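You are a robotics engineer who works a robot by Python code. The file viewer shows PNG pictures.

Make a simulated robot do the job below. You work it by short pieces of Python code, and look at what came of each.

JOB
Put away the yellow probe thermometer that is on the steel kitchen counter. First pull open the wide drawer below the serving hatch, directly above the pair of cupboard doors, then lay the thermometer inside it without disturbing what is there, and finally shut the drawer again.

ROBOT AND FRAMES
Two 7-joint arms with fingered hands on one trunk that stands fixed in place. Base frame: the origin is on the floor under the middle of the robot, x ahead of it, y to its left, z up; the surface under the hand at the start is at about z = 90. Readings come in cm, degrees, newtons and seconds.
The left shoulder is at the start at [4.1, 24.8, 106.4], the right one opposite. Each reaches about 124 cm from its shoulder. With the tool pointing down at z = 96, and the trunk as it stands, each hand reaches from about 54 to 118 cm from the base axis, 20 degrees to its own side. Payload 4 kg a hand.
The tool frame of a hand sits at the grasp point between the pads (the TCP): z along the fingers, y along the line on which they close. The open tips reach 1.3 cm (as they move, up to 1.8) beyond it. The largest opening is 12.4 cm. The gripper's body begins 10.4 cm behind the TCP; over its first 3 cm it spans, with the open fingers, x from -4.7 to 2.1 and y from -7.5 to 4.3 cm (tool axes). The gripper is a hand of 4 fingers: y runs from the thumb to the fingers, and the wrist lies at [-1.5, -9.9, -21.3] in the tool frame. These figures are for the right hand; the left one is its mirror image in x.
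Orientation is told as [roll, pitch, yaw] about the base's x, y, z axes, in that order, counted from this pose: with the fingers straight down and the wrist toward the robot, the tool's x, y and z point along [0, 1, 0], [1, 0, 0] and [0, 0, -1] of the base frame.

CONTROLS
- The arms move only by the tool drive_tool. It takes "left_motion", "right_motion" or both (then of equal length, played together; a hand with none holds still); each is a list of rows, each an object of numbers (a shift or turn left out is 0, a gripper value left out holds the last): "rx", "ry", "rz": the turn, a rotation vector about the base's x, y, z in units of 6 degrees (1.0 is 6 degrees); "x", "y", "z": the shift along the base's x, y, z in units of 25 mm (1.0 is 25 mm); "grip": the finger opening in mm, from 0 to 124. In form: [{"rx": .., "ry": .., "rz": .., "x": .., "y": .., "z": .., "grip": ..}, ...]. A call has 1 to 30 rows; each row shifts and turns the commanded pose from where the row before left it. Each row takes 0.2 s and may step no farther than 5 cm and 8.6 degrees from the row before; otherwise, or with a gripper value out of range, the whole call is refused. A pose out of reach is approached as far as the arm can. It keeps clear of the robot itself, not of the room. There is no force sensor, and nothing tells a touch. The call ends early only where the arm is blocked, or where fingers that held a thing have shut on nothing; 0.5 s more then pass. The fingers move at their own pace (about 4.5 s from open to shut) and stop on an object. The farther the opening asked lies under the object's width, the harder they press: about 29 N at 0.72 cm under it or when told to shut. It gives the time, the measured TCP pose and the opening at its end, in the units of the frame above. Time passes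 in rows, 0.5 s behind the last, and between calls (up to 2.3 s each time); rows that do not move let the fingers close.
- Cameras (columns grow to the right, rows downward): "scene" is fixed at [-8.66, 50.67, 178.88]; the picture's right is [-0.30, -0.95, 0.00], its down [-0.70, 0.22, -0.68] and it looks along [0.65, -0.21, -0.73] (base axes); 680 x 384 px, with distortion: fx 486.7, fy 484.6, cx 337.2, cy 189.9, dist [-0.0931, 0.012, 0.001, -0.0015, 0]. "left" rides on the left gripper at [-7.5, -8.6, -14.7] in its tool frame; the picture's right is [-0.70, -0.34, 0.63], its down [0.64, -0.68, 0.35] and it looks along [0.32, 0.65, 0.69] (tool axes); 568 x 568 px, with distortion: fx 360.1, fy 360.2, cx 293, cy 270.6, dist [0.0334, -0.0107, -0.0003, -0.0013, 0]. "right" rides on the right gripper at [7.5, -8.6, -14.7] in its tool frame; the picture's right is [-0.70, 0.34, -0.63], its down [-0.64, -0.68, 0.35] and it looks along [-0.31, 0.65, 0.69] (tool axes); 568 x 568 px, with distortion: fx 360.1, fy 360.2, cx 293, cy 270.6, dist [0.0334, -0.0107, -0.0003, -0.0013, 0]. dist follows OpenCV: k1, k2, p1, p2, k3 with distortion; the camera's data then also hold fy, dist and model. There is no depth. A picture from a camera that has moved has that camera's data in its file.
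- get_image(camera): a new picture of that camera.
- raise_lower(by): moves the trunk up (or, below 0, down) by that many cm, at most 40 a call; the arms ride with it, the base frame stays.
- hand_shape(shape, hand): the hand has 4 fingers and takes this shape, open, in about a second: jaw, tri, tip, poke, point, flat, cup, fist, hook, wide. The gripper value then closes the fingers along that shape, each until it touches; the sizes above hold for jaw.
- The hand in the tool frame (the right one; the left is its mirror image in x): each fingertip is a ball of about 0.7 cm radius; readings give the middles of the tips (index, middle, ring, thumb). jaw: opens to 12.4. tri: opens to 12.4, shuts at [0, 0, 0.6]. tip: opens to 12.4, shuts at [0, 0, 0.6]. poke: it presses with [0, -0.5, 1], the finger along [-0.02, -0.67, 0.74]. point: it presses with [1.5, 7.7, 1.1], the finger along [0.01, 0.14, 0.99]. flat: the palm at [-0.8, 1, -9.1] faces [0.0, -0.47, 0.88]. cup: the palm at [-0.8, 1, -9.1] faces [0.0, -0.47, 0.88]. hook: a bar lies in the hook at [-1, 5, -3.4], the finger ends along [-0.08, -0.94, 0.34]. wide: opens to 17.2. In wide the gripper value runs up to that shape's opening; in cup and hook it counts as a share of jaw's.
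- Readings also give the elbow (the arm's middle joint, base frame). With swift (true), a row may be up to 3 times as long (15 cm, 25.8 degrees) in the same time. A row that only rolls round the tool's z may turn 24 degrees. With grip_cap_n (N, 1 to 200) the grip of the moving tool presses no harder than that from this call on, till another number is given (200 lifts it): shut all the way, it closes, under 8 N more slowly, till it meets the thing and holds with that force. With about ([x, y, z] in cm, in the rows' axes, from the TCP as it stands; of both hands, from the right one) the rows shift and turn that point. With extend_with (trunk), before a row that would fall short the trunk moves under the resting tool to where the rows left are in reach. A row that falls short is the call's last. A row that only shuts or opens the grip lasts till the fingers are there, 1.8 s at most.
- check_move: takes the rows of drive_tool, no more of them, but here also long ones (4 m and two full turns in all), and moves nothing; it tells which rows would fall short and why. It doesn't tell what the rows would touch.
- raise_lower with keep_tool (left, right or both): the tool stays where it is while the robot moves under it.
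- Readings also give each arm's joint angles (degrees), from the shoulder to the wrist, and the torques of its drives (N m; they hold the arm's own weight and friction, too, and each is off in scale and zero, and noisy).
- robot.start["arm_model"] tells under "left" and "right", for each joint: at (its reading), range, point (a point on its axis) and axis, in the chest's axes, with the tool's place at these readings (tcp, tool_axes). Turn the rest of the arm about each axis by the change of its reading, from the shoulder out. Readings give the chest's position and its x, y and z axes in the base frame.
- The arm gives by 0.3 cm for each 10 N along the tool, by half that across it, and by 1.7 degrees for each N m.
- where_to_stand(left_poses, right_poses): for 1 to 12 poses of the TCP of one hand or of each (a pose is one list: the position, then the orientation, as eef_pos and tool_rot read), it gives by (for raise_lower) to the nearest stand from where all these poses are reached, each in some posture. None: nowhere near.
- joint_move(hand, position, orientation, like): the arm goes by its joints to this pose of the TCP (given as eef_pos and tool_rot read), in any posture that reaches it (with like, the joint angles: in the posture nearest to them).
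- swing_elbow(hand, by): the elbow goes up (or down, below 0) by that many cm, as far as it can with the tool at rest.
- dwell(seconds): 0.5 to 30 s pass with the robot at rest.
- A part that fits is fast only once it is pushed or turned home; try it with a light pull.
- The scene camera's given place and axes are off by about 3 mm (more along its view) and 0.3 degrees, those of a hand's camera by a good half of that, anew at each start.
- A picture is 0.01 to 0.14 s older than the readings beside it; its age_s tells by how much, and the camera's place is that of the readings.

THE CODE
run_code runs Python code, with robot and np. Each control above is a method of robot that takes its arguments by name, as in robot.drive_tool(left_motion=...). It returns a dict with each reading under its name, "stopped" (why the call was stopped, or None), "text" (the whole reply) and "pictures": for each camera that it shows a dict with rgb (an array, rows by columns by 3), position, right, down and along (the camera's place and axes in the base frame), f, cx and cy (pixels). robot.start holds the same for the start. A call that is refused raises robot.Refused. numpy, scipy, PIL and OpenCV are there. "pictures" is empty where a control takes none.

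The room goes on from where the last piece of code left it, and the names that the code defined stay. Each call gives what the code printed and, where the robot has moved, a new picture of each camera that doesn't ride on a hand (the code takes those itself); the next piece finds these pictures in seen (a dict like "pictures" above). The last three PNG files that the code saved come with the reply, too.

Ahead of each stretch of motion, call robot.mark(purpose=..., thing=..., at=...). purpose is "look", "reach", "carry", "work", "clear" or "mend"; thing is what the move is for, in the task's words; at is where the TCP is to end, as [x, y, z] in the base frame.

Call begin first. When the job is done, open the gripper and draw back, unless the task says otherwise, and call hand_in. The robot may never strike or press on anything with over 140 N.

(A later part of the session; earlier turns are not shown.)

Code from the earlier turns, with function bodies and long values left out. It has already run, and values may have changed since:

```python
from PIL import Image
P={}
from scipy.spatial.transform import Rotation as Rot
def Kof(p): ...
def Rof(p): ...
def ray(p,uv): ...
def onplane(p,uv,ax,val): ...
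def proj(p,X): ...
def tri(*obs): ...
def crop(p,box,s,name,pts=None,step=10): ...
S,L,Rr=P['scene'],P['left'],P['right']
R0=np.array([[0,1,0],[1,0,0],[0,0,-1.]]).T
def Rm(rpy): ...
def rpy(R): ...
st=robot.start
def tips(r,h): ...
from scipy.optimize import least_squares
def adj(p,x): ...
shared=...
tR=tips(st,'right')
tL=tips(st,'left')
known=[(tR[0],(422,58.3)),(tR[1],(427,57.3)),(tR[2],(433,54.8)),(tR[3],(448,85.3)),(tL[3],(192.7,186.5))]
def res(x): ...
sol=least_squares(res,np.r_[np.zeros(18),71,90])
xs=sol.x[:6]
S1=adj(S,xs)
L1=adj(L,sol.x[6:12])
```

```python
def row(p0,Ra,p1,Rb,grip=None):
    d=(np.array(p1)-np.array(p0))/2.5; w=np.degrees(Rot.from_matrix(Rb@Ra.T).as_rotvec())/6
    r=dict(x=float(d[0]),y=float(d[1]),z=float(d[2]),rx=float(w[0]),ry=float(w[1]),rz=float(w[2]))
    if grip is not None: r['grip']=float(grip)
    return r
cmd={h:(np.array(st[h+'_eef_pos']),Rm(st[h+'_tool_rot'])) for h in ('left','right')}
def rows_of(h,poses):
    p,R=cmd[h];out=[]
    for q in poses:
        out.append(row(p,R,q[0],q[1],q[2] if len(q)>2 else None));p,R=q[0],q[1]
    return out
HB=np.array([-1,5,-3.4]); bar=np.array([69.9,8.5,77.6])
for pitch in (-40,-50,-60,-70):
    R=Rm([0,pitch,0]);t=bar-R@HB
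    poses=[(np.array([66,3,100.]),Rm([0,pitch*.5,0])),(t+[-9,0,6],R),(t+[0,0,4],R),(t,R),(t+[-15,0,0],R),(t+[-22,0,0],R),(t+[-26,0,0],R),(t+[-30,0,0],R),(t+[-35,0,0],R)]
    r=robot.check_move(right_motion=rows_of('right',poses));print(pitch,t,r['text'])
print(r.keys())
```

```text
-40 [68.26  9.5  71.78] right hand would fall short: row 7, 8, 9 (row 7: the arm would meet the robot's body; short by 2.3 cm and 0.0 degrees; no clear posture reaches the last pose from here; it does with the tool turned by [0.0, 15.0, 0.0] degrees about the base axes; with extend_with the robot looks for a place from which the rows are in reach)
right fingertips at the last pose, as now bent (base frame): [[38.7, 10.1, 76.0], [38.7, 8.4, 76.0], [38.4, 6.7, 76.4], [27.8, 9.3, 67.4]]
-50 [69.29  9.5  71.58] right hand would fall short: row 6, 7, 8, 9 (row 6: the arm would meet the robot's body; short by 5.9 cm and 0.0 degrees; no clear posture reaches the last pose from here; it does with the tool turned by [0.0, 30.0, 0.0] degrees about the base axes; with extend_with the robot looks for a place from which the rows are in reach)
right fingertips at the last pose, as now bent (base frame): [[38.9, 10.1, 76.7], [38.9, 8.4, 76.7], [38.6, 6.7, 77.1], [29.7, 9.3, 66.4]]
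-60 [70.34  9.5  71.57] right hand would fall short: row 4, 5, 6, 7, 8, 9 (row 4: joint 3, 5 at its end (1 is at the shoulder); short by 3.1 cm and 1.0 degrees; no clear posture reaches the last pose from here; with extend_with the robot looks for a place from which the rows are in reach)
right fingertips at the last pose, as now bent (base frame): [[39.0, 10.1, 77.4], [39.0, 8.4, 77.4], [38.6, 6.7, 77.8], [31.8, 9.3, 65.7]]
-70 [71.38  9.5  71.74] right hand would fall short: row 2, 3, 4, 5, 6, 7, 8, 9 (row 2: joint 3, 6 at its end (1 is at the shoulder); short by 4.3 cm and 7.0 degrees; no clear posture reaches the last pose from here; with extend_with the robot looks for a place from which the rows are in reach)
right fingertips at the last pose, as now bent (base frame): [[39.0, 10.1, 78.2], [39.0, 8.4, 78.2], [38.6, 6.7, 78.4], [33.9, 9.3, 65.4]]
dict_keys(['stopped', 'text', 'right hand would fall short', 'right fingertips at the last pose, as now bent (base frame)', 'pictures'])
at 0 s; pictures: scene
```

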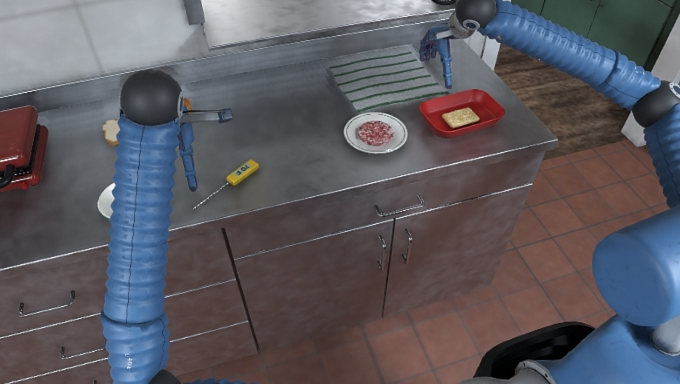

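```python
AM=st['arm_model']
def fk(h,q,r=None):
    r=r or st
    m=AM[h];T=np.eye(4);pts=[]
    for i in range(7):
        a=np.array(m['axis'][i]);p=np.array(m['point'][i])
        pts.append(T[:3,:3]@p+T[:3,3])
        Rj=Rot.from_rotvec(a/np.linalg.norm(a)*np.radians(q[i]-m['at'][i])).as_matrix()
        Tj=np.eye(4);Tj[:3,:3]=Rj;Tj[:3,3]=p-Rj@p;T=T@Tj
    C=np.array(r['chest axes']).T;c=np.array(r['chest position'])
    return c+C@(T[:3,:3]@m['tcp']+T[:3,3]),C@T[:3,:3]@np.array(m['tool_axes']).T,c+np.array(pts)@C.T
def ik(h,p,R,q0,ez=None,r=None,lim=False):
    q0=np.array(q0,float)
    def f(q):
        a,B,pts=fk(h,q,r)
        o=np.r_[a-p,np.degrees(Rot.from_matrix(B@R.T).as_rotvec())*.5,(q-q0)*.002]
        return np.r_[o,(pts[3][2]-ez)*.2] if ez is not None else o
    s=least_squares(f,q0);return s.x,fk(h,s.x,r)[2]
print(fk('right',st['right_joint angles']))
for pitch,yaw in ((-30,0),(-40,0),(-50,0),(-40,15)):
  for ez in (115,105,95,85):
    q=np.array(st['right_joint angles']);R=Rm([0,pitch,yaw]);t=bar-R@HB
    q,_=ik('right',np.array([66,3,100.]),Rm([0,pitch*.5,yaw*.5]),q,ez)
    q,_=ik('right',t+[-9,0,6],R,q,ez)
    for d in (0,28):
        q,pts=ik('right',t-[d,0,0],R,q,ez);print(pitch,yaw,ez,d,q.round(0),pts[3].round(0),pts[5].round(0))
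```

```text
(array([ 85.65,  -5.4 , 110.44]), array([[ 0.,  1.,  0.],
       [ 1., -0.,  0.],
       [ 0.,  0., -1.]]), array([[  4.24, -16.33, 106.46],
       [  4.24, -24.86, 106.45],
       [ 18.01, -31.87, 108.64],
       [ 51.53, -45.07, 114.98],
       [ 61.38, -34.11, 120.63],
       [ 75.66,  -6.93, 131.72],
       [ 78.99,  -6.93, 127.34]]))
-30 0 115 0 [ 111.    8. -128.  117. -158.   89.  -50.] [ 55. -29. 115.] [48.  8. 86.]
-30 0 115 28 [ 111.  -13. -129.  139. -140.  117.  -21.] [ 54. -10. 115.] [20.  8. 86.]
-30 0 105 0 [  99.   15. -116.  117. -166.   93.  -64.] [ 55. -35. 105.] [48.  8. 86.]
-30 0 105 28 [  99.   -5. -124.  139. -153.  126.  -37.] [ 56. -18. 105.] [20.  8. 86.]
-30 0 95 0 [  86.   20. -103.  117. -174.   96.  -77.] [ 53. -39.  95.] [48.  8. 86.]
-30 0 95 28 [  88.    2. -117.  139. -167.  131.  -54.] [ 55. -24.  95.] [20.  8. 86.]
-30 0 85 0 [  73.   21.  -90.  117. -182.   96.  -90.] [ 49. -40.  85.] [48.  8. 86.]
-30 0 85 28 [  76.    8. -110.  139. -183.  132.  -72.] [ 52. -28.  85.] [20.  8. 86.]
-40 0 115 0 [ 111.    4. -133.  116. -164.   95.  -43.] [ 56. -26. 115.] [47.  8. 82.]
-40 0 115 28 [ 112.  -20. -135.  137. -140.  124.  -14.] [ 51.  -5. 115.] [19.  8. 82.]
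-40 0 105 0 [  99.   13. -121.  116. -175.   98.  -59.] [ 56. -33. 105.] [47.  8. 82.]
-40 0 105 28 [ 100.   -9. -130.  137. -157.  133.  -33.] [ 55. -14. 105.] [19.  8. 82.]
-40 0 95 0 [  87.   18. -109.  116. -185.   98.  -73.] [ 53. -38.  95.] [47.  8. 82.]
-40 0 95 28 [  88.   -1. -124.  137. -176.  136.  -54.] [ 55. -21.  95.] [19.  8. 82.]
-40 0 85 0 [  74.   21.  -95.  116. -194.   96.  -87.] [ 49. -40.  85.] [47.  8. 82.]
-40 0 85 28 [  76.    6. -116.  137. -196.  135.  -75.] [ 52. -27.  85.] [19.  8. 82.]
-50 0 115 0 [ 111.   -2. -139.  114. -169.  103.  -37.] [ 56. -21. 115.] [47.  8. 78.]
-50 0 115 28 [ 113.  -28. -141.  134. -137.  128.   -6.] [ 48.   2. 115.] [19.  8. 78.]
-50 0 105 0 [  99.    9. -127.  114. -183.  104.  -54.] [ 56. -31. 105.] [47.  8. 78.]
-50 0 105 28 [ 100.  -14. -136.  134. -160.  139.  -29.] [ 54. -10. 105.] [19.  8. 78.]
-50 0 95 0 [  87.   16. -114.  114. -195.  102.  -69.] [ 54. -36.  95.] [47.  8. 78.]
-50 0 95 28 [  88.   -4. -129.  134. -185.  141.  -55.] [ 55. -19.  95.] [19.  8. 78.]
-50 0 85 0 [  74.   20. -100.  114. -205.   97.  -83.] [ 49. -39.  85.] [47.  8. 78.]
-50 0 85 28 [  76.    5. -121.  134. -208.  137.  -78.] [ 52. -26.  85.] [19.  8. 78.]
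-40 15 115 0 [ 111.   11. -135.  119. -180.   83.  -47.] [ 55. -32. 115.] [48.  2. 82.]
-40 15 115 28 [ 112.  -16. -140.  142. -162.  120.  -24.] [ 53.  -9. 115.] [20.  2. 82.]
-40 15 105 0 [  99.   20. -122.  119. -186.   83.  -63.] [ 54. -40. 105.] [48.  2. 82.]
-40 15 105 28 [ 100.   -3. -134.  142. -178.  123.  -46.] [ 56. -20. 105.] [20.  2. 82.]
-40 15 95 0 [  86.   25. -108.  119. -191.   81.  -77.] [ 51. -44.  95.] [48.  2. 82.]
-40 15 95 28 [  88.    7. -126.  142. -192.  122.  -65.] [ 55. -28.  95.] [20.  2. 82.]
-40 15 85 0 [  72.   28.  -93.  119. -195.   78.  -91.] [ 47. -46.  85.] [48.  2. 82.]
-40 15 85 28 [  76.   15. -117.  142. -204.  117.  -82.] [ 51. -35.  85.] [20.  2. 82.]
at 0 s; pictures: none, as the robot has not moved
```

```python
LP=[[84.5,47.7,91,0,0,35],[58,40,73,0,0,0]]
for pitch in (-30,-40,-50,-60):
  for D in (25,30,35):
    R=Rm([0,pitch,0]);t=bar-R@HB
    RP=[list(map(float,t-[d,0,0]))+[0,pitch,0] for d in (0,15,D)]
    r=robot.where_to_stand(left_poses=LP,right_poses=RP);print(pitch,D,r['text'])
```

```text
-30 25 by: 0.0
-30 30 by: 10.0
-30 35 by: None
-40 25 by: 0.0
-40 30 by: 0.0
-40 35 by: None
-50 25 by: 0.0
-50 30 by: None
-50 35 by: None
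-60 25 by: -10.0
-60 30 by: None
-60 35 by: None
at 0 s; pictures: scene
```

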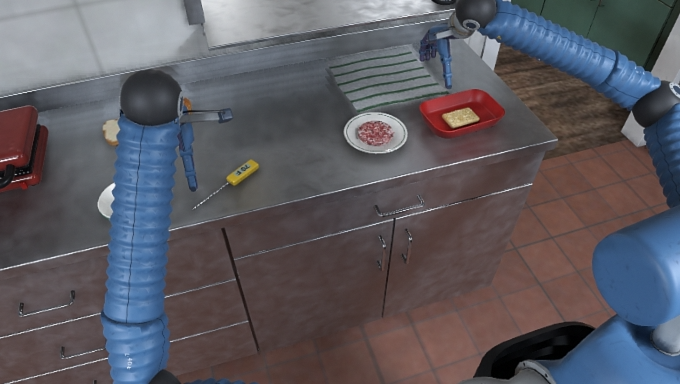

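```python
def Rh(pitch,al): return Rm([0,pitch,0])@Rot.from_euler('y',al,degrees=True).as_matrix()
for pitch in (-30,-35,-40,-45):
  for al in (0,10,20):
    R=Rh(pitch,al);t=bar+R[:,2]*.6
    poses=[(np.array([66,3,100.]),Rh(pitch*.5,al*.5)),(t-R[:,2]*10,R),(t,R)]+[(t-[d,0,0],R) for d in (10,20,24,26,28,30,32,34,36)]
    r=robot.check_move(right_motion=rows_of('right',poses));print(pitch,al,R[:,2],r['text'].split('\n')[0][:170])
# finger geometry in tool frame
Rt=Rm(st['right_tool_rot']);pt=np.array(st['right_eef_pos'])
def intool(p,pt,Rt):
    q=dict(p);q['position']=Rt.T@(p['position']-pt)
    for k in('right','down','along'): q[k]=Rt.T@p[k]
    return q
T=intool(Rr,pt,Rt)
for n,uv,xx in (('pip',(346,206),1.9),('dip',(310,229),1.8),('mcp',(425,192),2.1),('t1',(297,406),1.3),('t2',(219,464),1.0)): print(n,onplane(T,uv,0,xx))
```

```text
-30 0 [ 0.5   0.   -0.87] right hand would fall short: row 11, 12 (row 11: joint 4, 6 at its end (1 is at the shoulder); short by 1.8 cm and 0.0 degrees; the last pose is in reach with the trunk m
-30 10 [ 0.49  0.17 -0.85] right hand would fall short: row 8, 9, 10, 11, 12 (row 8: joint 4, 6 at its end (1 is at the shoulder); short by 1.1 cm and 0.0 degrees; the last pose is in reach with th
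-30 20 [ 0.47  0.34 -0.81] right hand would fall short: row 2, 3, 4, 7, 8, 9, 10, 11, 12 (row 2: joint 5 at its end (1 is at the shoulder); short by 0.9 cm and 1.0 degrees; the last pose is in reac
-35 0 [ 0.57  0.   -0.82] right hand would fall short: row 10, 11, 12 (row 10: the arm would meet the robot's body; short by 0.5 cm and 0.0 degrees; no clear posture reaches the last pose from her
-35 10 [ 0.56  0.17 -0.81] right hand would fall short: row 8, 9, 10, 11, 12 (row 8: joint 4, 6 at its end (1 is at the shoulder); short by 0.7 cm and 0.0 degrees; no clear posture reaches the last
-35 20 [ 0.54  0.34 -0.77] right hand would fall short: row 2, 3, 4, 7, 8, 9, 10, 11, 12 (row 2: joint 3, 5 at its end (1 is at the shoulder); short by 2.0 cm and 3.0 degrees; no clear posture reac
-40 0 [ 0.64  0.   -0.77] right hand would fall short: row 8, 9, 10, 11, 12 (row 8: the arm would meet the robot's body; short by 0.5 cm and 0.0 degrees; no clear posture reaches the last pose fro
-40 10 [ 0.63  0.17 -0.75] right hand would fall short: row 9, 10, 11, 12 (row 9: joint 4, 6 at its end (1 is at the shoulder); short by 1.8 cm and 0.0 degrees; no clear posture reaches the last po
-40 20 [ 0.6   0.34 -0.72] right hand would fall short: row 2, 3, 4, 5, 7, 8, 9, 10, 11, 12 (row 2: joint 3, 5 at its end (1 is at the shoulder); short by 3.9 cm and 6.0 degrees; no clear posture r
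-45 0 [ 0.71  0.   -0.71] right hand would fall short: row 6, 7, 8, 9, 10, 11, 12 (row 6: the arm would meet the robot's body; short by 0.8 cm and 0.0 degrees; no clear posture reaches the last po
-45 10 [ 0.7   0.17 -0.7 ] right hand would fall short: row 3, 7, 8, 9, 10, 11, 12 (row 3: joint 3, 5 at its end (1 is at the shoulder); short by 1.3 cm and 1.0 degrees; no clear posture reaches th
-45 20 [ 0.66  0.34 -0.66] right hand would fall short: row 2, 3, 4, 5, 7, 8, 9, 10, 11, 12 (row 2: joint 3, 5 at its end (1 is at the shoulder); short by 5.4 cm and 8.0 degrees; no clear posture r
pip [ 1.9   6.03 -5.17]
dip [ 1.8   6.31 -2.25]
mcp [  2.1    2.49 -10.11]
t1 [ 1.3  -4.45 -6.11]
t2 [ 1.   -6.02 -2.5 ]
at 0 s; pictures: scene
```

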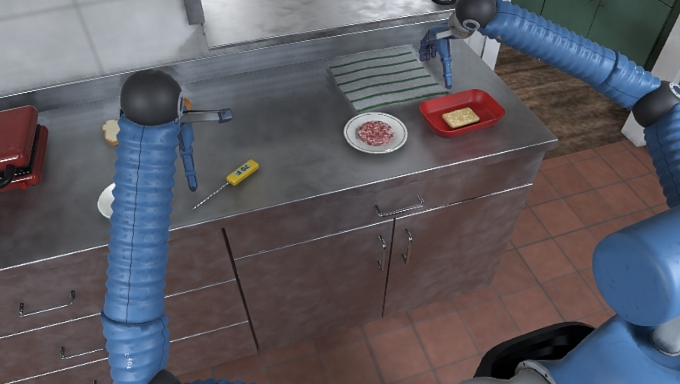

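```python
from scipy.spatial.transform import Slerp
from scipy.special import comb
def ease(n,a=.25):
    t=(np.arange(n)+.5)/n; v=np.minimum(1,np.minimum(t,1-t)/a); return np.cumsum(v)/v.sum()
def bez(h,ctrl,R1,n,grip=None,rs=(0,1),a=.25):
    p0,Ra=cmd[h];C=np.array([p0]+[np.array(c,float) for c in ctrl]);k=len(C)-1
    u=np.linspace(0,1,400);B=sum(comb(k,i)*(u**i*(1-u)**(k-i))[:,None]*C[i] for i in range(k+1))
    s=np.r_[0,np.cumsum(np.linalg.norm(np.diff(B,axis=0),axis=1))];s=s/s[-1] if s[-1]>1e-9 else u
    sl=Slerp([0,1],Rot.from_matrix([Ra,Ra if R1 is None else R1]));out=[]
    for e in ease(n,a):
        p=np.array([np.interp(e,s,B[:,j]) for j in range(3)])
        out.append((p,sl(np.clip((e-rs[0])/(rs[1]-rs[0]),0,1)).as_matrix(),grip))
    return out
def show(r,hs=('left','right')):
    print('t',r['t'],'stopped',r['stopped'],'chest',r['chest position'])
    for h in hs:
        for k in('eef_pos','tool_rot','width','fingertips','joint angles','joint torques','elbow'): print(' ',h,k,r[h+'_'+k])
def check(**m):
    r=robot.check_move(**{h+'_motion':rows_of(h,p) for h,p in m.items()});print(r['text']);return 'would fall short: row' not in r['text']
def go(**m):
    global last
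    r=robot.drive_tool(**{h+'_motion':rows_of(h,p) for h,p in m.items()})
    for h,p in m.items(): cmd[h]=(p[-1][0],p[-1][1]);print(h,'cmd',cmd[h][0],rpy(cmd[h][1]))
    show(r,list(m));last=r
    if r['stopped']: print(r['text'])
    return r
def pic(c,name=None,s=2):
    p=robot.get_image(camera=c)['pictures'][c]
    if c=='scene': p=adj(p,xs)
    if name: im=Image.fromarray(p['rgb']);im.resize((im.width*s,im.height*s),Image.LANCZOS).save(name)
    return p
RH=Rm([0,-35,0])
pre=np.array([61.5,9.0,84.5])
path=bez('right',[[64,2,109],[53,8,93],pre],RH,18,grip=32,rs=(.1,.95))
for p in path: print(p[0],rpy(p[1]).round(0),'pip',p[0]+p[1]@[0,6.5,-4.5])
if check(right=path):
    robot.mark(purpose='reach',thing='handle of the wide drawer',at=[70.2,9.0,77.1])
    go(right=path)
    R1p=pic('right','a.png')
```

```text
[ 85.82  -4.75 109.74] [-0.  0.  0.] pip [ 92.32  -4.74 114.24]
[ 84.74  -4.41 109.68] [-0.  0.  0.] pip [ 91.24  -4.4  114.18]
[ 82.95  -3.84 109.53] [-0.  0.  0.] pip [ 89.45  -3.84 114.03]
[ 80.47  -3.03 109.19] [-0. -1.  0.] pip [ 86.87  -3.02 113.84]
[ 77.32  -1.96 108.54] [-0. -4.  0.] pip [ 83.46  -1.95 113.52]
[ 74.24  -0.87 107.64] [-0. -7.  0.] pip [ 80.11  -0.86 112.93]
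[ 71.27   0.25 106.46] [ -0. -10.   0.] pip [ 76.85   0.26 112.06]
[ 68.43   1.39 105.  ] [ -0. -13.   0.] pip [ 73.71   1.4  110.88]
[ 65.78   2.55 103.23] [ -0. -16.   0.] pip [ 70.74   2.55 109.39]
[ 63.38   3.71 101.15] [ -0. -20.   0.] pip [ 68.     3.72 107.56]
[61.3   4.87 98.73] [ -0. -23.   0.] pip [ 65.58   4.87 105.38]
[59.7   6.   95.97] [ -0. -26.   0.] pip [ 63.62   6.01 102.84]
[58.76  7.07 92.9 ] [ -0. -29.   0.] pip [62.31  7.08 99.97]
[58.76  8.   89.66] [ -0. -32.   0.] pip [61.93  8.01 96.9 ]
[59.55  8.56 87.21] [ -0. -34.   0.] pip [62.41  8.56 94.58]
[60.52  8.84 85.63] [  0. -35.  -0.] pip [63.26  8.84 93.04]
[61.24  8.97 84.77] [  0. -35.  -0.] pip [63.98  8.97 92.18]
[61.5  9.  84.5] [  0. -35.  -0.] pip [64.24  9.   91.91]
every row is in reach
right fingertips at the last pose, as now bent (base frame): [[67.2, 9.6, 88.2], [67.2, 7.9, 88.2], [67.0, 6.2, 88.6], [55.7, 8.8, 80.6]]
right cmd [61.5  9.  84.5] [  0. -35.  -0.]
t 4.6 stopped None chest [0.72, 0.5, 106.73]
  right eef_pos [61.21, 8.74, 84.48]
  right tool_rot [0.0, -34.9, -0.1]
  right width 3.17
  right fingertips [[0.8, 2.29, 0.53], [-0.88, 2.27, 0.41], [-2.47, 2.42, 0.06], [0.03, -2.41, 0.7]]
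  right joint angles [117.7, 11.8, -119.0, 129.8, -153.3, 99.6, -52.9]
  right joint torques [39.89, 1.46, 13.7, -0.03, -1.17, 0.71, -0.37]
  right elbow [53.55, -32.16, 121.35]
at 5 s; pictures: scene, a.png
```

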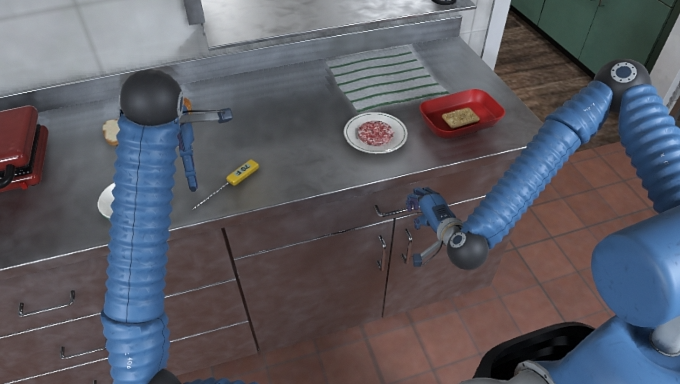

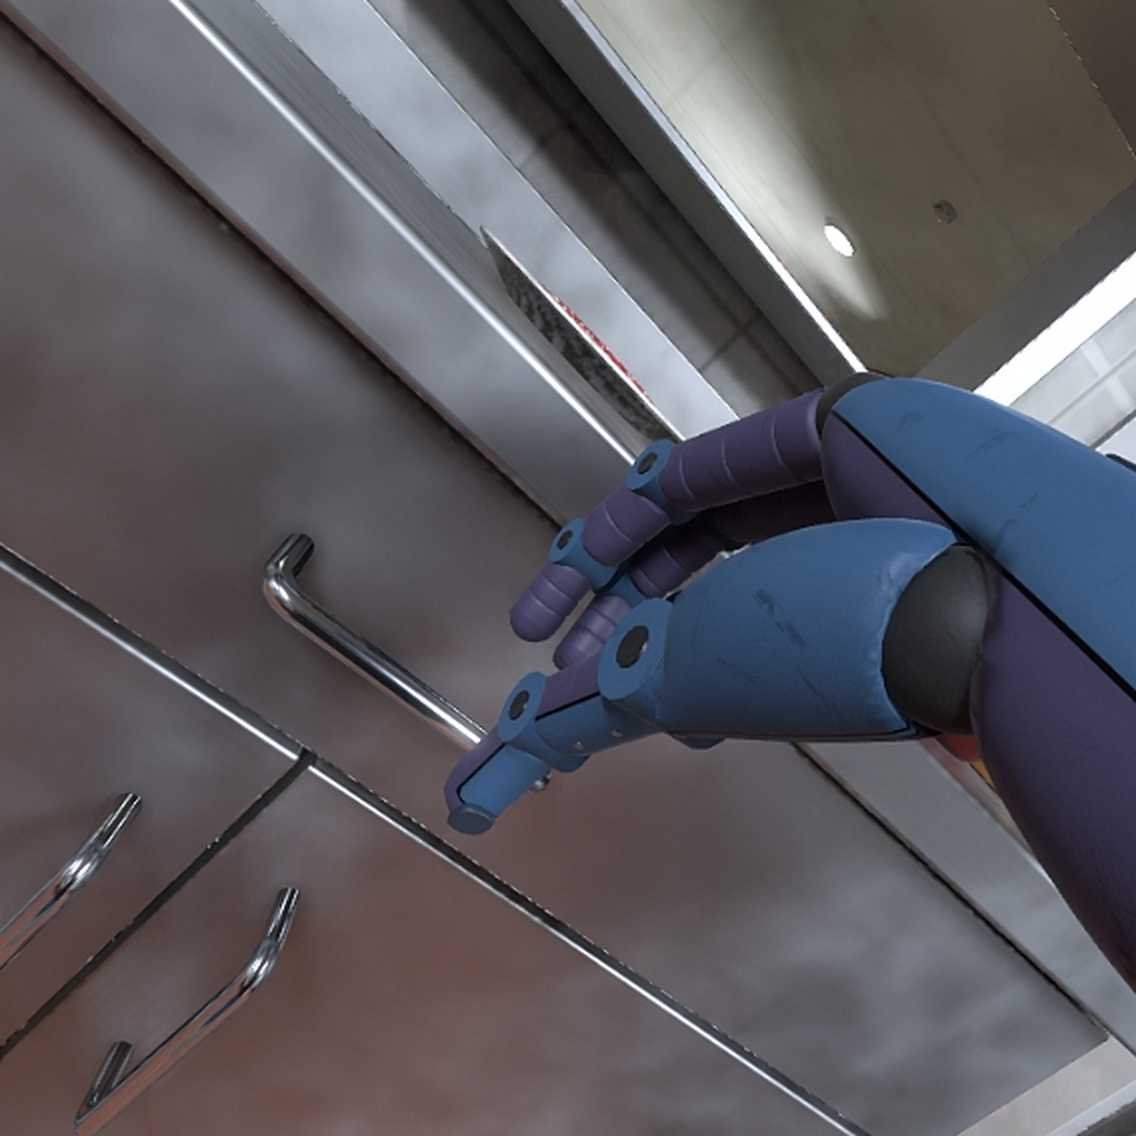

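```python
r=robot.get_image(camera='right');print(r['text']);R1p=r['pictures']['right']
print(R1p['position'])
pp=proj(R1p,[[69.9,y,77.6] for y in (14.9,12,8.5,5,2)]+[[73.5,14.9,77.6],[73.5,8.5,69.6]])
crop(R1p,(110,240,310,420),6,'a.png',pp)
print('foot',tri((S1,(375,205.5)),(R1p,(150,273))))
print('door gap',tri((S1,(394,218.7)),(R1p,(152.5,380))))
print('door h1',tri((S1,(379,235.5)),(R1p,(66,401))),'h2',tri((S1,(406,229.3)),(R1p,(144.5,447.5))))
print('edge top',onplane(R1p,(200,114),0,71.4),'bottom',onplane(R1p,(200,183),0,71.4))
for xx in (69.4,69.9,70.4): print(onplane(R1p,(190,334.5),0,xx))
T=intool(R1p,np.array(last['right_eef_pos']),Rm(last['right_tool_rot']))
for n,uv,xx in (('pip',(323,231),1.9),('dip',(282,270),1.8),('t1',(316,323),1.3),('t2',(259,353),1.0)): print(n,onplane(T,uv,0,xx))
```

```text
taken
[45.75 16.34 91.78]
foot (array([73.19, 15.06, 77.99]), [0.04, 0.04])
door gap (array([73.18,  8.68, 70.02]), [0.04, 0.04])
door h1 (array([73.95, 12.64, 62.66]), [0.02, 0.02]) h2 (array([72.79,  4.5 , 63.85]), [0.04, 0.04])
edge top [71.4  19.63 89.71] bottom [71.4  16.86 86.41]
[69.4  10.23 77.97]
[69.9  10.1  77.68]
[70.4   9.97 77.39]
pip [ 1.9   5.73 -3.43]
dip [ 1.8   4.22 -0.67]
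t1 [ 1.3  -0.56 -5.05]
t2 [ 1.   -0.81 -0.97]
at 5 s; pictures: a.png
```

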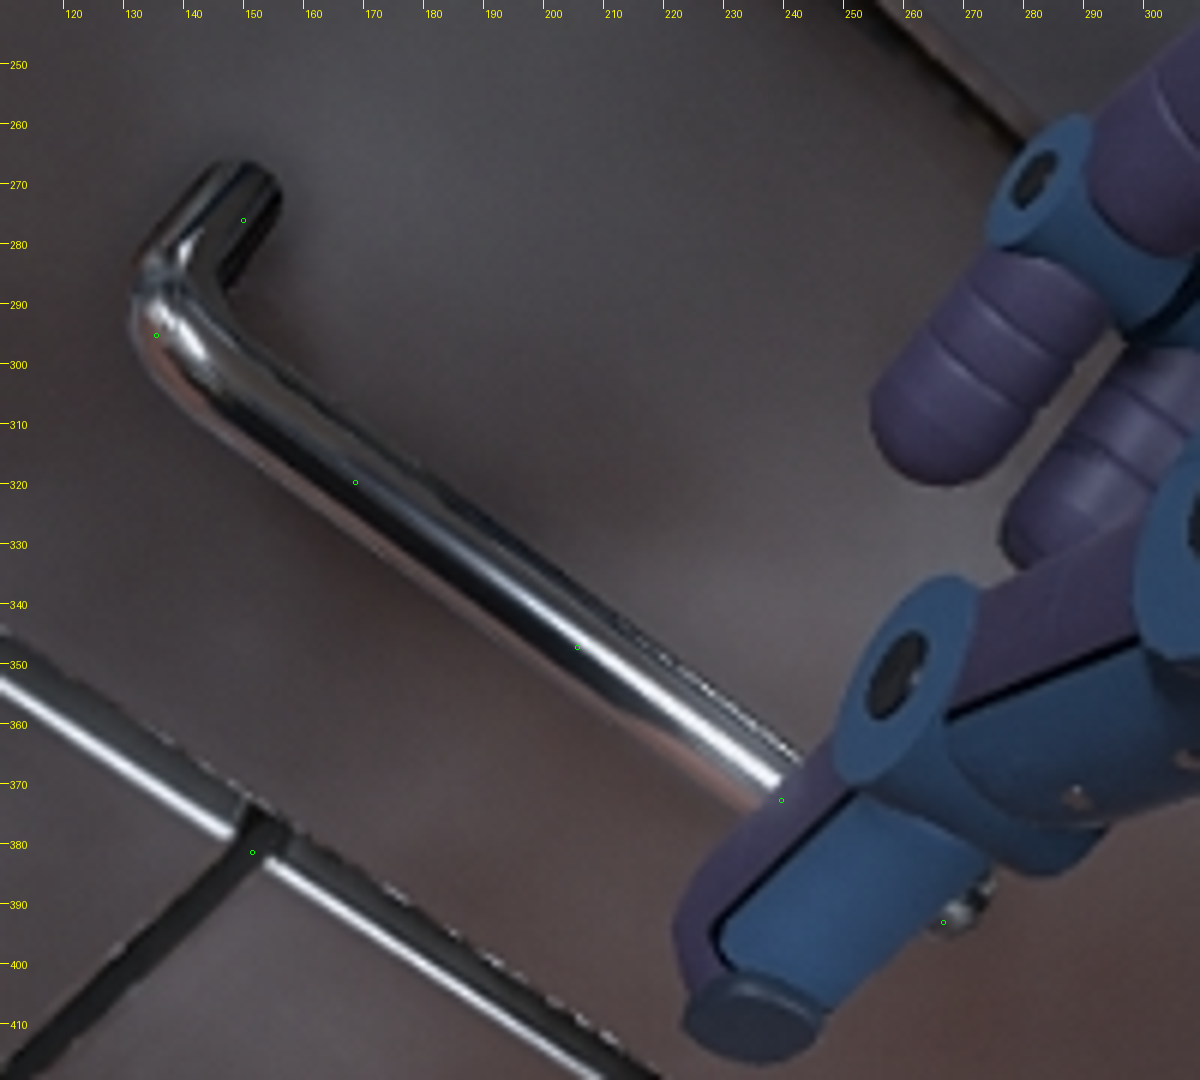

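```python
S2=pic('scene')
pt=np.array(last['right_eef_pos']);Rt=Rm(last['right_tool_rot'])
J=np.array([[1.9,5.73,-3.43],[1.8,4.22,-.67],[1.3,-.56,-5.05],[1,-.81,-.97]])
crop(S2,(395,175,465,245),15,'a.png',np.r_[proj(S2,tips(last,'right')),proj(S2,pt+J@Rt.T)])
crop(R1p,(200,170,520,440),4,'b.png',proj(R1p,tips(last,'right')),step=20)
for n,uv in (('pip',(323,231)),('dip',(282,270)),('t1',(316,323)),('t2',(259,353))):
    print(n,[onplane(T,uv,0,xx) for xx in (0,1,1.5,2,2.5,3)])
```

```text
pip [array([-0. , 10.5,  0.4]), array([ 1.  ,  7.99, -1.62]), array([ 1.5 ,  6.74, -2.62]), array([ 2.  ,  5.48, -3.63]), array([ 2.5 ,  4.23, -4.63]), array([ 3.  ,  2.97, -5.64])]
dip [array([-0.  ,  8.19,  3.75]), array([1.  , 5.99, 1.29]), array([1.5 , 4.88, 0.07]), array([ 2.  ,  3.78, -1.16]), array([ 2.5 ,  2.68, -2.39]), array([ 3.  ,  1.57, -3.62])]
t1 [array([ 0.  ,  1.09, -3.03]), array([ 1.  , -0.18, -4.59]), array([ 1.5 , -0.81, -5.37]), array([ 2.  , -1.44, -6.15]), array([ 2.5 , -2.08, -6.93]), array([ 3.  , -2.71, -7.71])]
t2 [array([0.  , 0.36, 1.14]), array([ 1.  , -0.81, -0.97]), array([ 1.5 , -1.4 , -2.03]), array([ 2.  , -1.99, -3.08]), array([ 2.5 , -2.57, -4.14]), array([ 3.  , -3.16, -5.19])]
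at 5 s; pictures: a.png, b.png
```

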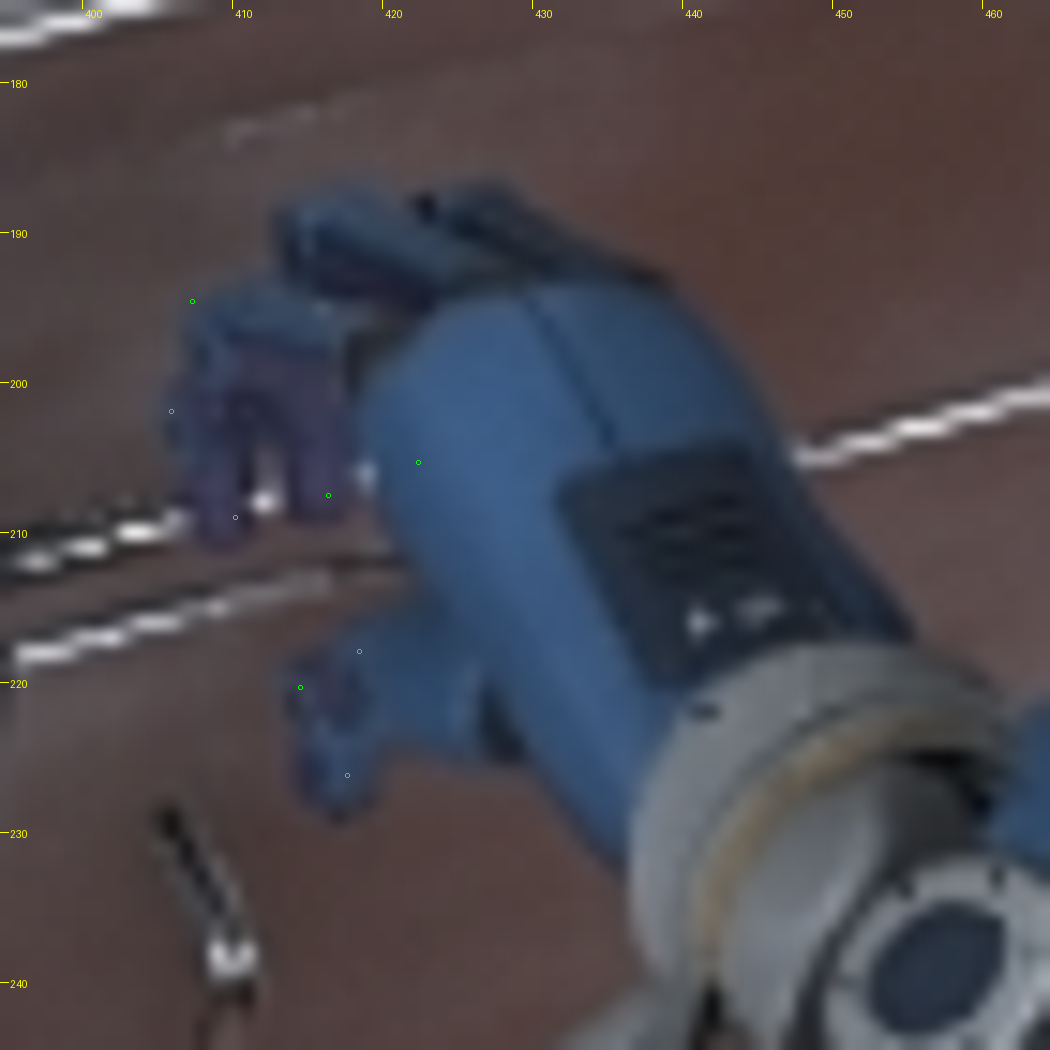

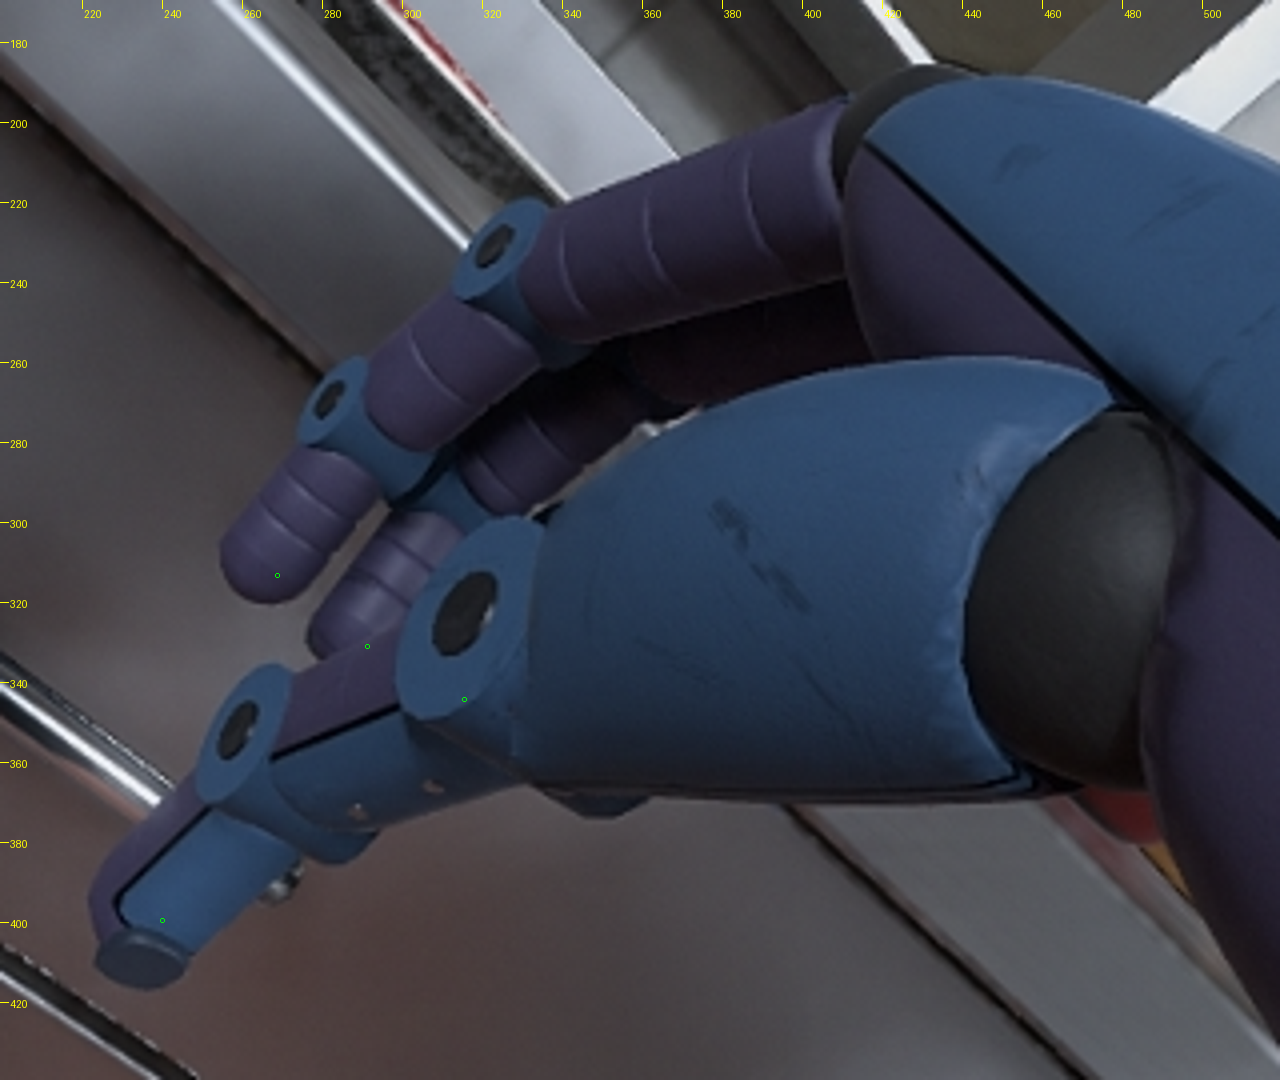

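```python
bar=np.array([69.8,8.6,77.75])
def segd(p,a,b):
    t=np.clip((p-a)@(b-a)/((b-a)@(b-a)),0,1);return np.linalg.norm(p-a-t*(b-a))
def clear(p,R):
    W=lambda y,z:(p+R@[0,y,z])[[0,2]]
    F=[W(2.9,-10),W(6.2,-4),W(4.3,-1),W(2.3,.45)];Th=[W(-1.2,-1.7),W(-2.41,.7)];I=[W(3.6,-1.5),W(2.3,.5)]
    b=bar[[0,2]];c=np.array([71.35,86.4])
    return np.array([min(segd(c,F[i],F[i+1]) for i in range(3))-1,73.35-max(f[0] for f in F)-.85,min(segd(b,*I),segd(b,F[2],F[3]))-1.28,segd(b,*Th)-1.38])
for pit in (-45,-48):
    R=Rm([0,pit,0]);g=bar-R@[-.6,.3,-.25]
    path=bez('right',[[63.5,9.1,81.8],g+[-2.2,0,1.7],g],R,9,rs=(0,.7))
    print(pit,g)
    for p in path: print(p[0],clear(p[0],p[1]))
    R2=Rm([0,-37,0]);g2=bar-R2@[-.6,.3,-.25]
    check(right=path+[(g-[4,0,0],R),(g2-[15,0,0],R2),(g2-[22,0,0],R2),(g2-[26,0,0],R2),(g2-[28,0,0],R2),(g2-[30,0,0],R2)])
```

```text
-45 [69.76  9.2  77.36]
[61.72  9.01 84.22] [5.8  7.86 8.19 9.26]
[62.42  9.04 83.4 ] [5.1  7.24 7.17 8.22]
[63.57  9.08 82.26] [4.11 6.22 5.65 6.67]
[64.78  9.12 81.19] [3.19 5.14 4.17 5.13]
[66.04  9.15 80.18] [2.29 4.01 2.75 3.67]
[67.32  9.17 79.19] [1.41 2.85 1.48 2.39]
[68.62  9.19 78.23] [0.52 1.55 0.64 1.43]
[69.48  9.2  77.58] [0.63 0.69 0.7  0.81]
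[69.76  9.2  77.36] [0.76 0.4  0.84 0.61]
right hand would fall short: row 15 (row 15: the arm would meet the robot's body; short by 0.6 cm and 0.0 degrees; another posture of the arm reaches the last pose; with extend_with the robot looks for a place from which the rows are in reach)
right fingertips at the last pose, as now bent (base frame): [[41.6, 9.8, 78.5], [41.6, 8.1, 78.5], [41.4, 6.5, 78.9], [38.0, 9.0, 75.5]]
-48 [69.79  9.2  77.36]
[61.72  9.01 84.21] [5.81 7.87 8.19 9.25]
[62.42  9.04 83.4 ] [5.13 7.27 7.19 8.2 ]
[63.57  9.08 82.26] [4.17 6.29 5.7  6.61]
[64.79  9.12 81.19] [3.31 5.24 4.24 5.05]
[66.05  9.15 80.17] [2.49 4.16 2.85 3.56]
[67.34  9.17 79.19] [1.71 3.03 1.59 2.27]
[68.64  9.19 78.23] [0.78 1.73 0.71 1.37]
[69.5   9.2  77.58] [0.68 0.87 0.72 0.8 ]
[69.79  9.2  77.36] [0.8  0.58 0.84 0.61]
right hand would fall short: row 15 (row 15: the arm would meet the robot's body; short by 0.6 cm and 0.0 degrees; another posture of the arm reaches the last pose; with extend_with the robot looks for a place from which the rows are in reach)
right fingertips at the last pose, as now bent (base frame): [[41.6, 9.8, 78.5], [41.6, 8.1, 78.5], [41.4, 6.5, 78.9], [38.0, 9.0, 75.5]]
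at 5 s; pictures: scene
```

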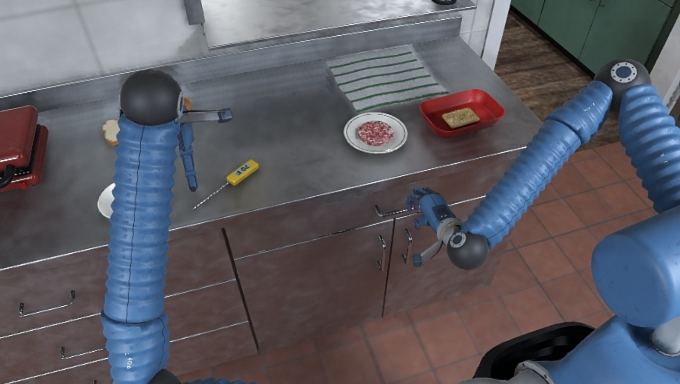

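```python
cmd['right']=(np.array([61.25,8.78,84.55]),cmd['right'][1])
OFF=np.array([-.6,.3,-.25])
RG=Rm([0,-47,0]);g=bar-RG@OFF
path=bez('right',[[63.5,9.0,81.8],g+[-2.2,0,1.7],g],RG,9,rs=(0,.7))
go(right=path)
R2p=pic('right')
pp=proj(R2p,[[69.8,y,77.75] for y in (15,12,8.6,5,2.2)]+[[73.35,15,77.75],[73.35,8.6,69.8]])
crop(R2p,(40,130,400,490),3,'a.png',np.r_[pp,proj(R2p,tips(last,'right'))],step=20)
S3=pic('scene');crop(S3,(360,170,450,250),12,'b.png',proj(S3,tips(last,'right')))
```

```text
right cmd [69.78  9.2  77.36] [ -0. -47.   0.]
t 6.8 stopped None chest [0.67, 0.57, 106.86]
  right eef_pos [69.62, 9.04, 77.47]
  right tool_rot [0.1, -46.9, 0.0]
  right width 3.17
  right fingertips [[0.8, 2.29, 0.53], [-0.88, 2.27, 0.41], [-2.47, 2.42, 0.06], [0.03, -2.41, 0.7]]
  right joint angles [118.1, 1.9, -135.8, 118.5, -163.9, 98.1, -39.0]
  right joint torques [40.31, 3.6, 10.28, -0.83, -1.13, 0.92, -0.49]
  right elbow [54.26, -23.85, 121.12]
at 7 s; pictures: scene, a.png, b.png
```

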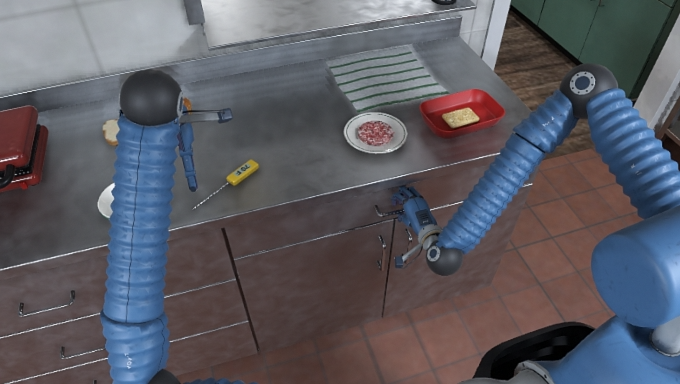

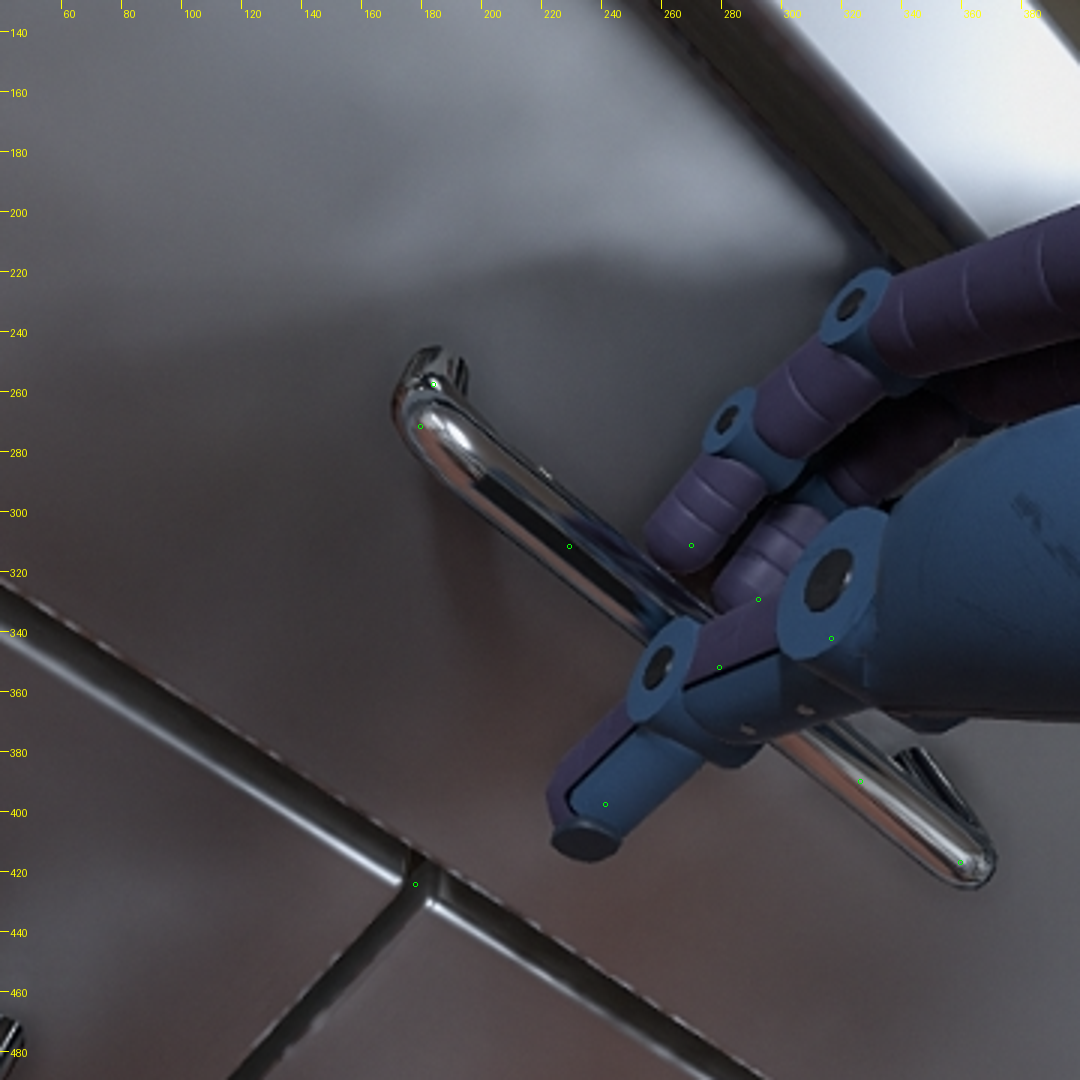

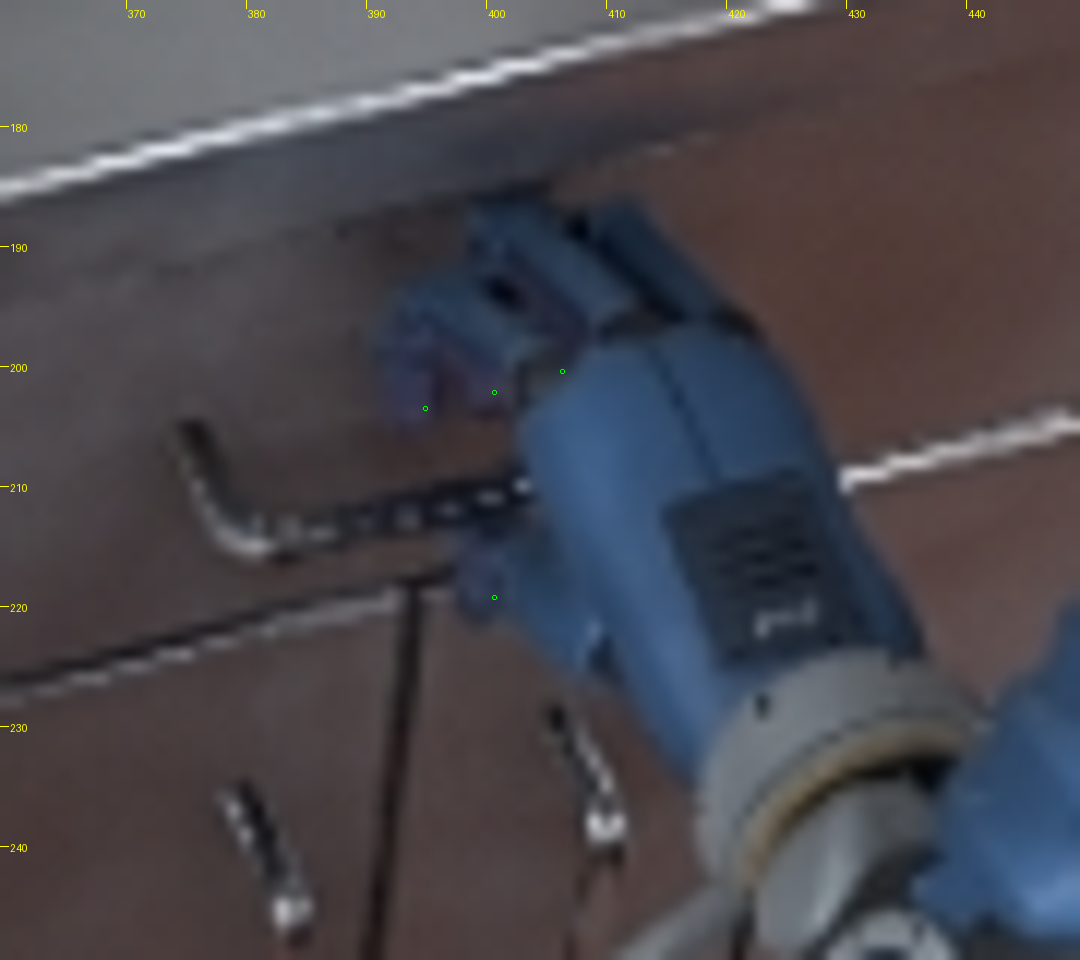

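```python
def barfit(obs):
    A=[];b=[]
    for p,uv in obs:
        o,d=ray(p,uv);n=np.array([-d[2],d[0]]);n/=np.linalg.norm(n);A.append(n);b.append(n@o[[0,2]])
    return np.linalg.lstsq(np.array(A),np.array(b),rcond=None)[0]
bb=barfit([(R1p,(190,334.7)),(R1p,(160,313)),(R2p,(230,309.5)),(R2p,(326,389))]);print(bb)
print(barfit([(S1,(401,209.8)),(R1p,(190,334.7)),(R2p,(230,309.5))]))
print(tri((R1p,(150,273)),(R2p,(185,254.5))),tri((R1p,(152.5,380)),(R2p,(178,427))))
print(R2p['position'],R2p['position']-Rm(last['right_tool_rot'])@[7.5,-8.6,-14.7])
print(Rm(last['right_tool_rot']).T@(np.array([bb[0],8.6,bb[1]])-last['right_eef_pos']))
```

```text
[69.5  77.88]
[69.63 77.86]
(array([73.26, 15.09, 77.93]), [0.0, 0.0]) (array([73.85,  8.38, 69.43]), [0.09, 0.09])
[52.99 16.61 81.32] [69.61  9.14 77.55]
[-0.44  0.22 -0.37]
at 7 s; pictures: none, as the robot has not moved
```

```python
def hold(h,grip,n=1): return [(cmd[h][0],cmd[h][1],grip)]*n
go(right=hold('right',0))
R3p=pic('right')
pp=proj(R3p,[[69.55,y,77.88] for y in (15,12,8.6,5,2.2)])
crop(R3p,(40,130,400,490),3,'a.png',np.r_[pp,proj(R3p,tips(last,'right'))],step=20)
```

```text
right cmd [69.78  9.2  77.36] [ -0. -47.   0.]
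t 8.9 stopped None chest [0.72, 0.61, 106.84]
  right eef_pos [69.78, 9.25, 77.28]
  right tool_rot [0.0, -46.8, 0.2]
  right width 0.53
  right fingertips [[0.68, 0.3, 0.49], [-1.07, 0.31, 0.26], [-2.5, 0.88, -0.01], [-0.15, -1.12, 0.74]]
  right joint angles [117.9, 1.8, -136.0, 118.5, -164.0, 98.2, -39.0]
  right joint torques [46.39, 6.33, 13.32, -2.69, -1.91, 2.42, -0.17]
  right elbow [53.74, -23.95, 121.17]
at 9 s; pictures: scene, a.png
```

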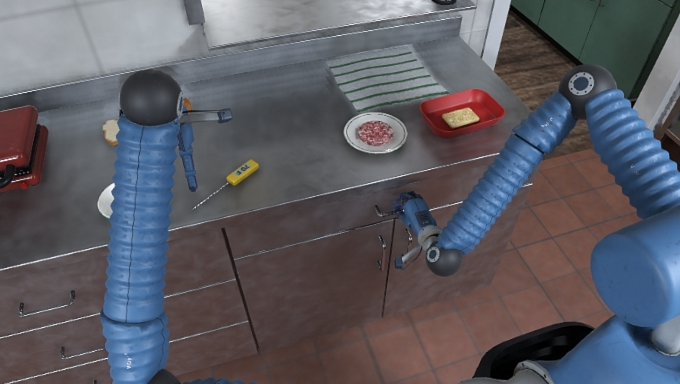

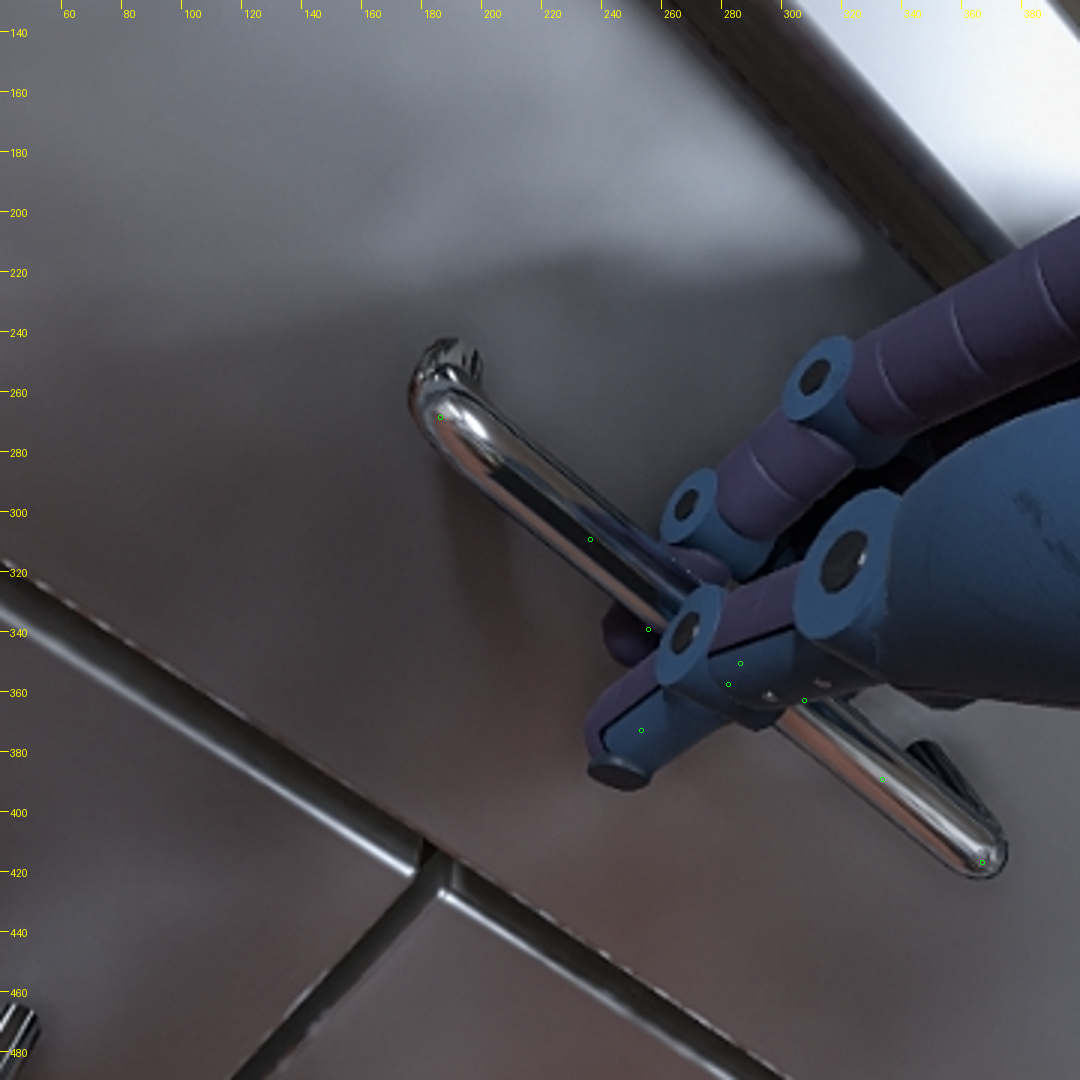

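```python
OFF=np.array([-.6,.25,-.6]);B0=cmd['right'][0]+RG@OFF;print(B0)
def dpose(d,grip=None):
    R=Rm([0,-47+10*np.clip((d-3)/16,0,1),0]);return (B0-[d,0,0]-R@OFF,R,grip)
path=[dpose(27*e) for e in ease(22,.25)]
if check(right=path):
    robot.mark(purpose='work',thing='wide drawer (pull open)',at=[float(v) for v in path[-1][0]])
    go(right=path)
    R4p=pic('right','a.png');S4=pic('scene','b.png');L4=pic('left','c.png')
```

```text
[69.51  8.6  77.95]
every row is in reach
right fingertips at the last pose, as now bent (base frame): [[43.2, 9.9, 77.2], [43.1, 8.2, 77.4], [43.4, 6.7, 78.0], [42.3, 9.1, 76.1]]
right cmd [42.67  9.2  77.32] [  0. -37.   0.]
t 13.7 stopped None chest [0.61, 0.54, 106.76]
  right eef_pos [42.88, 9.16, 77.03]
  right tool_rot [0.2, -37.3, 0.0]
  right width 0.32
  right fingertips [[0.93, 0.38, 0.44], [-1.01, 0.19, 0.32], [-2.5, 0.88, -0.01], [-0.1, -0.89, 0.78]]
  right joint angles [121.4, -15.0, -129.4, 140.8, -137.7, 116.0, -17.3]
  right joint torques [34.51, 7.27, 10.94, 4.01, -1.35, 3.3, -0.21]
  right elbow [50.54, -8.3, 123.77]
at 14 s; pictures: scene, a.png, b.png, c.png
```

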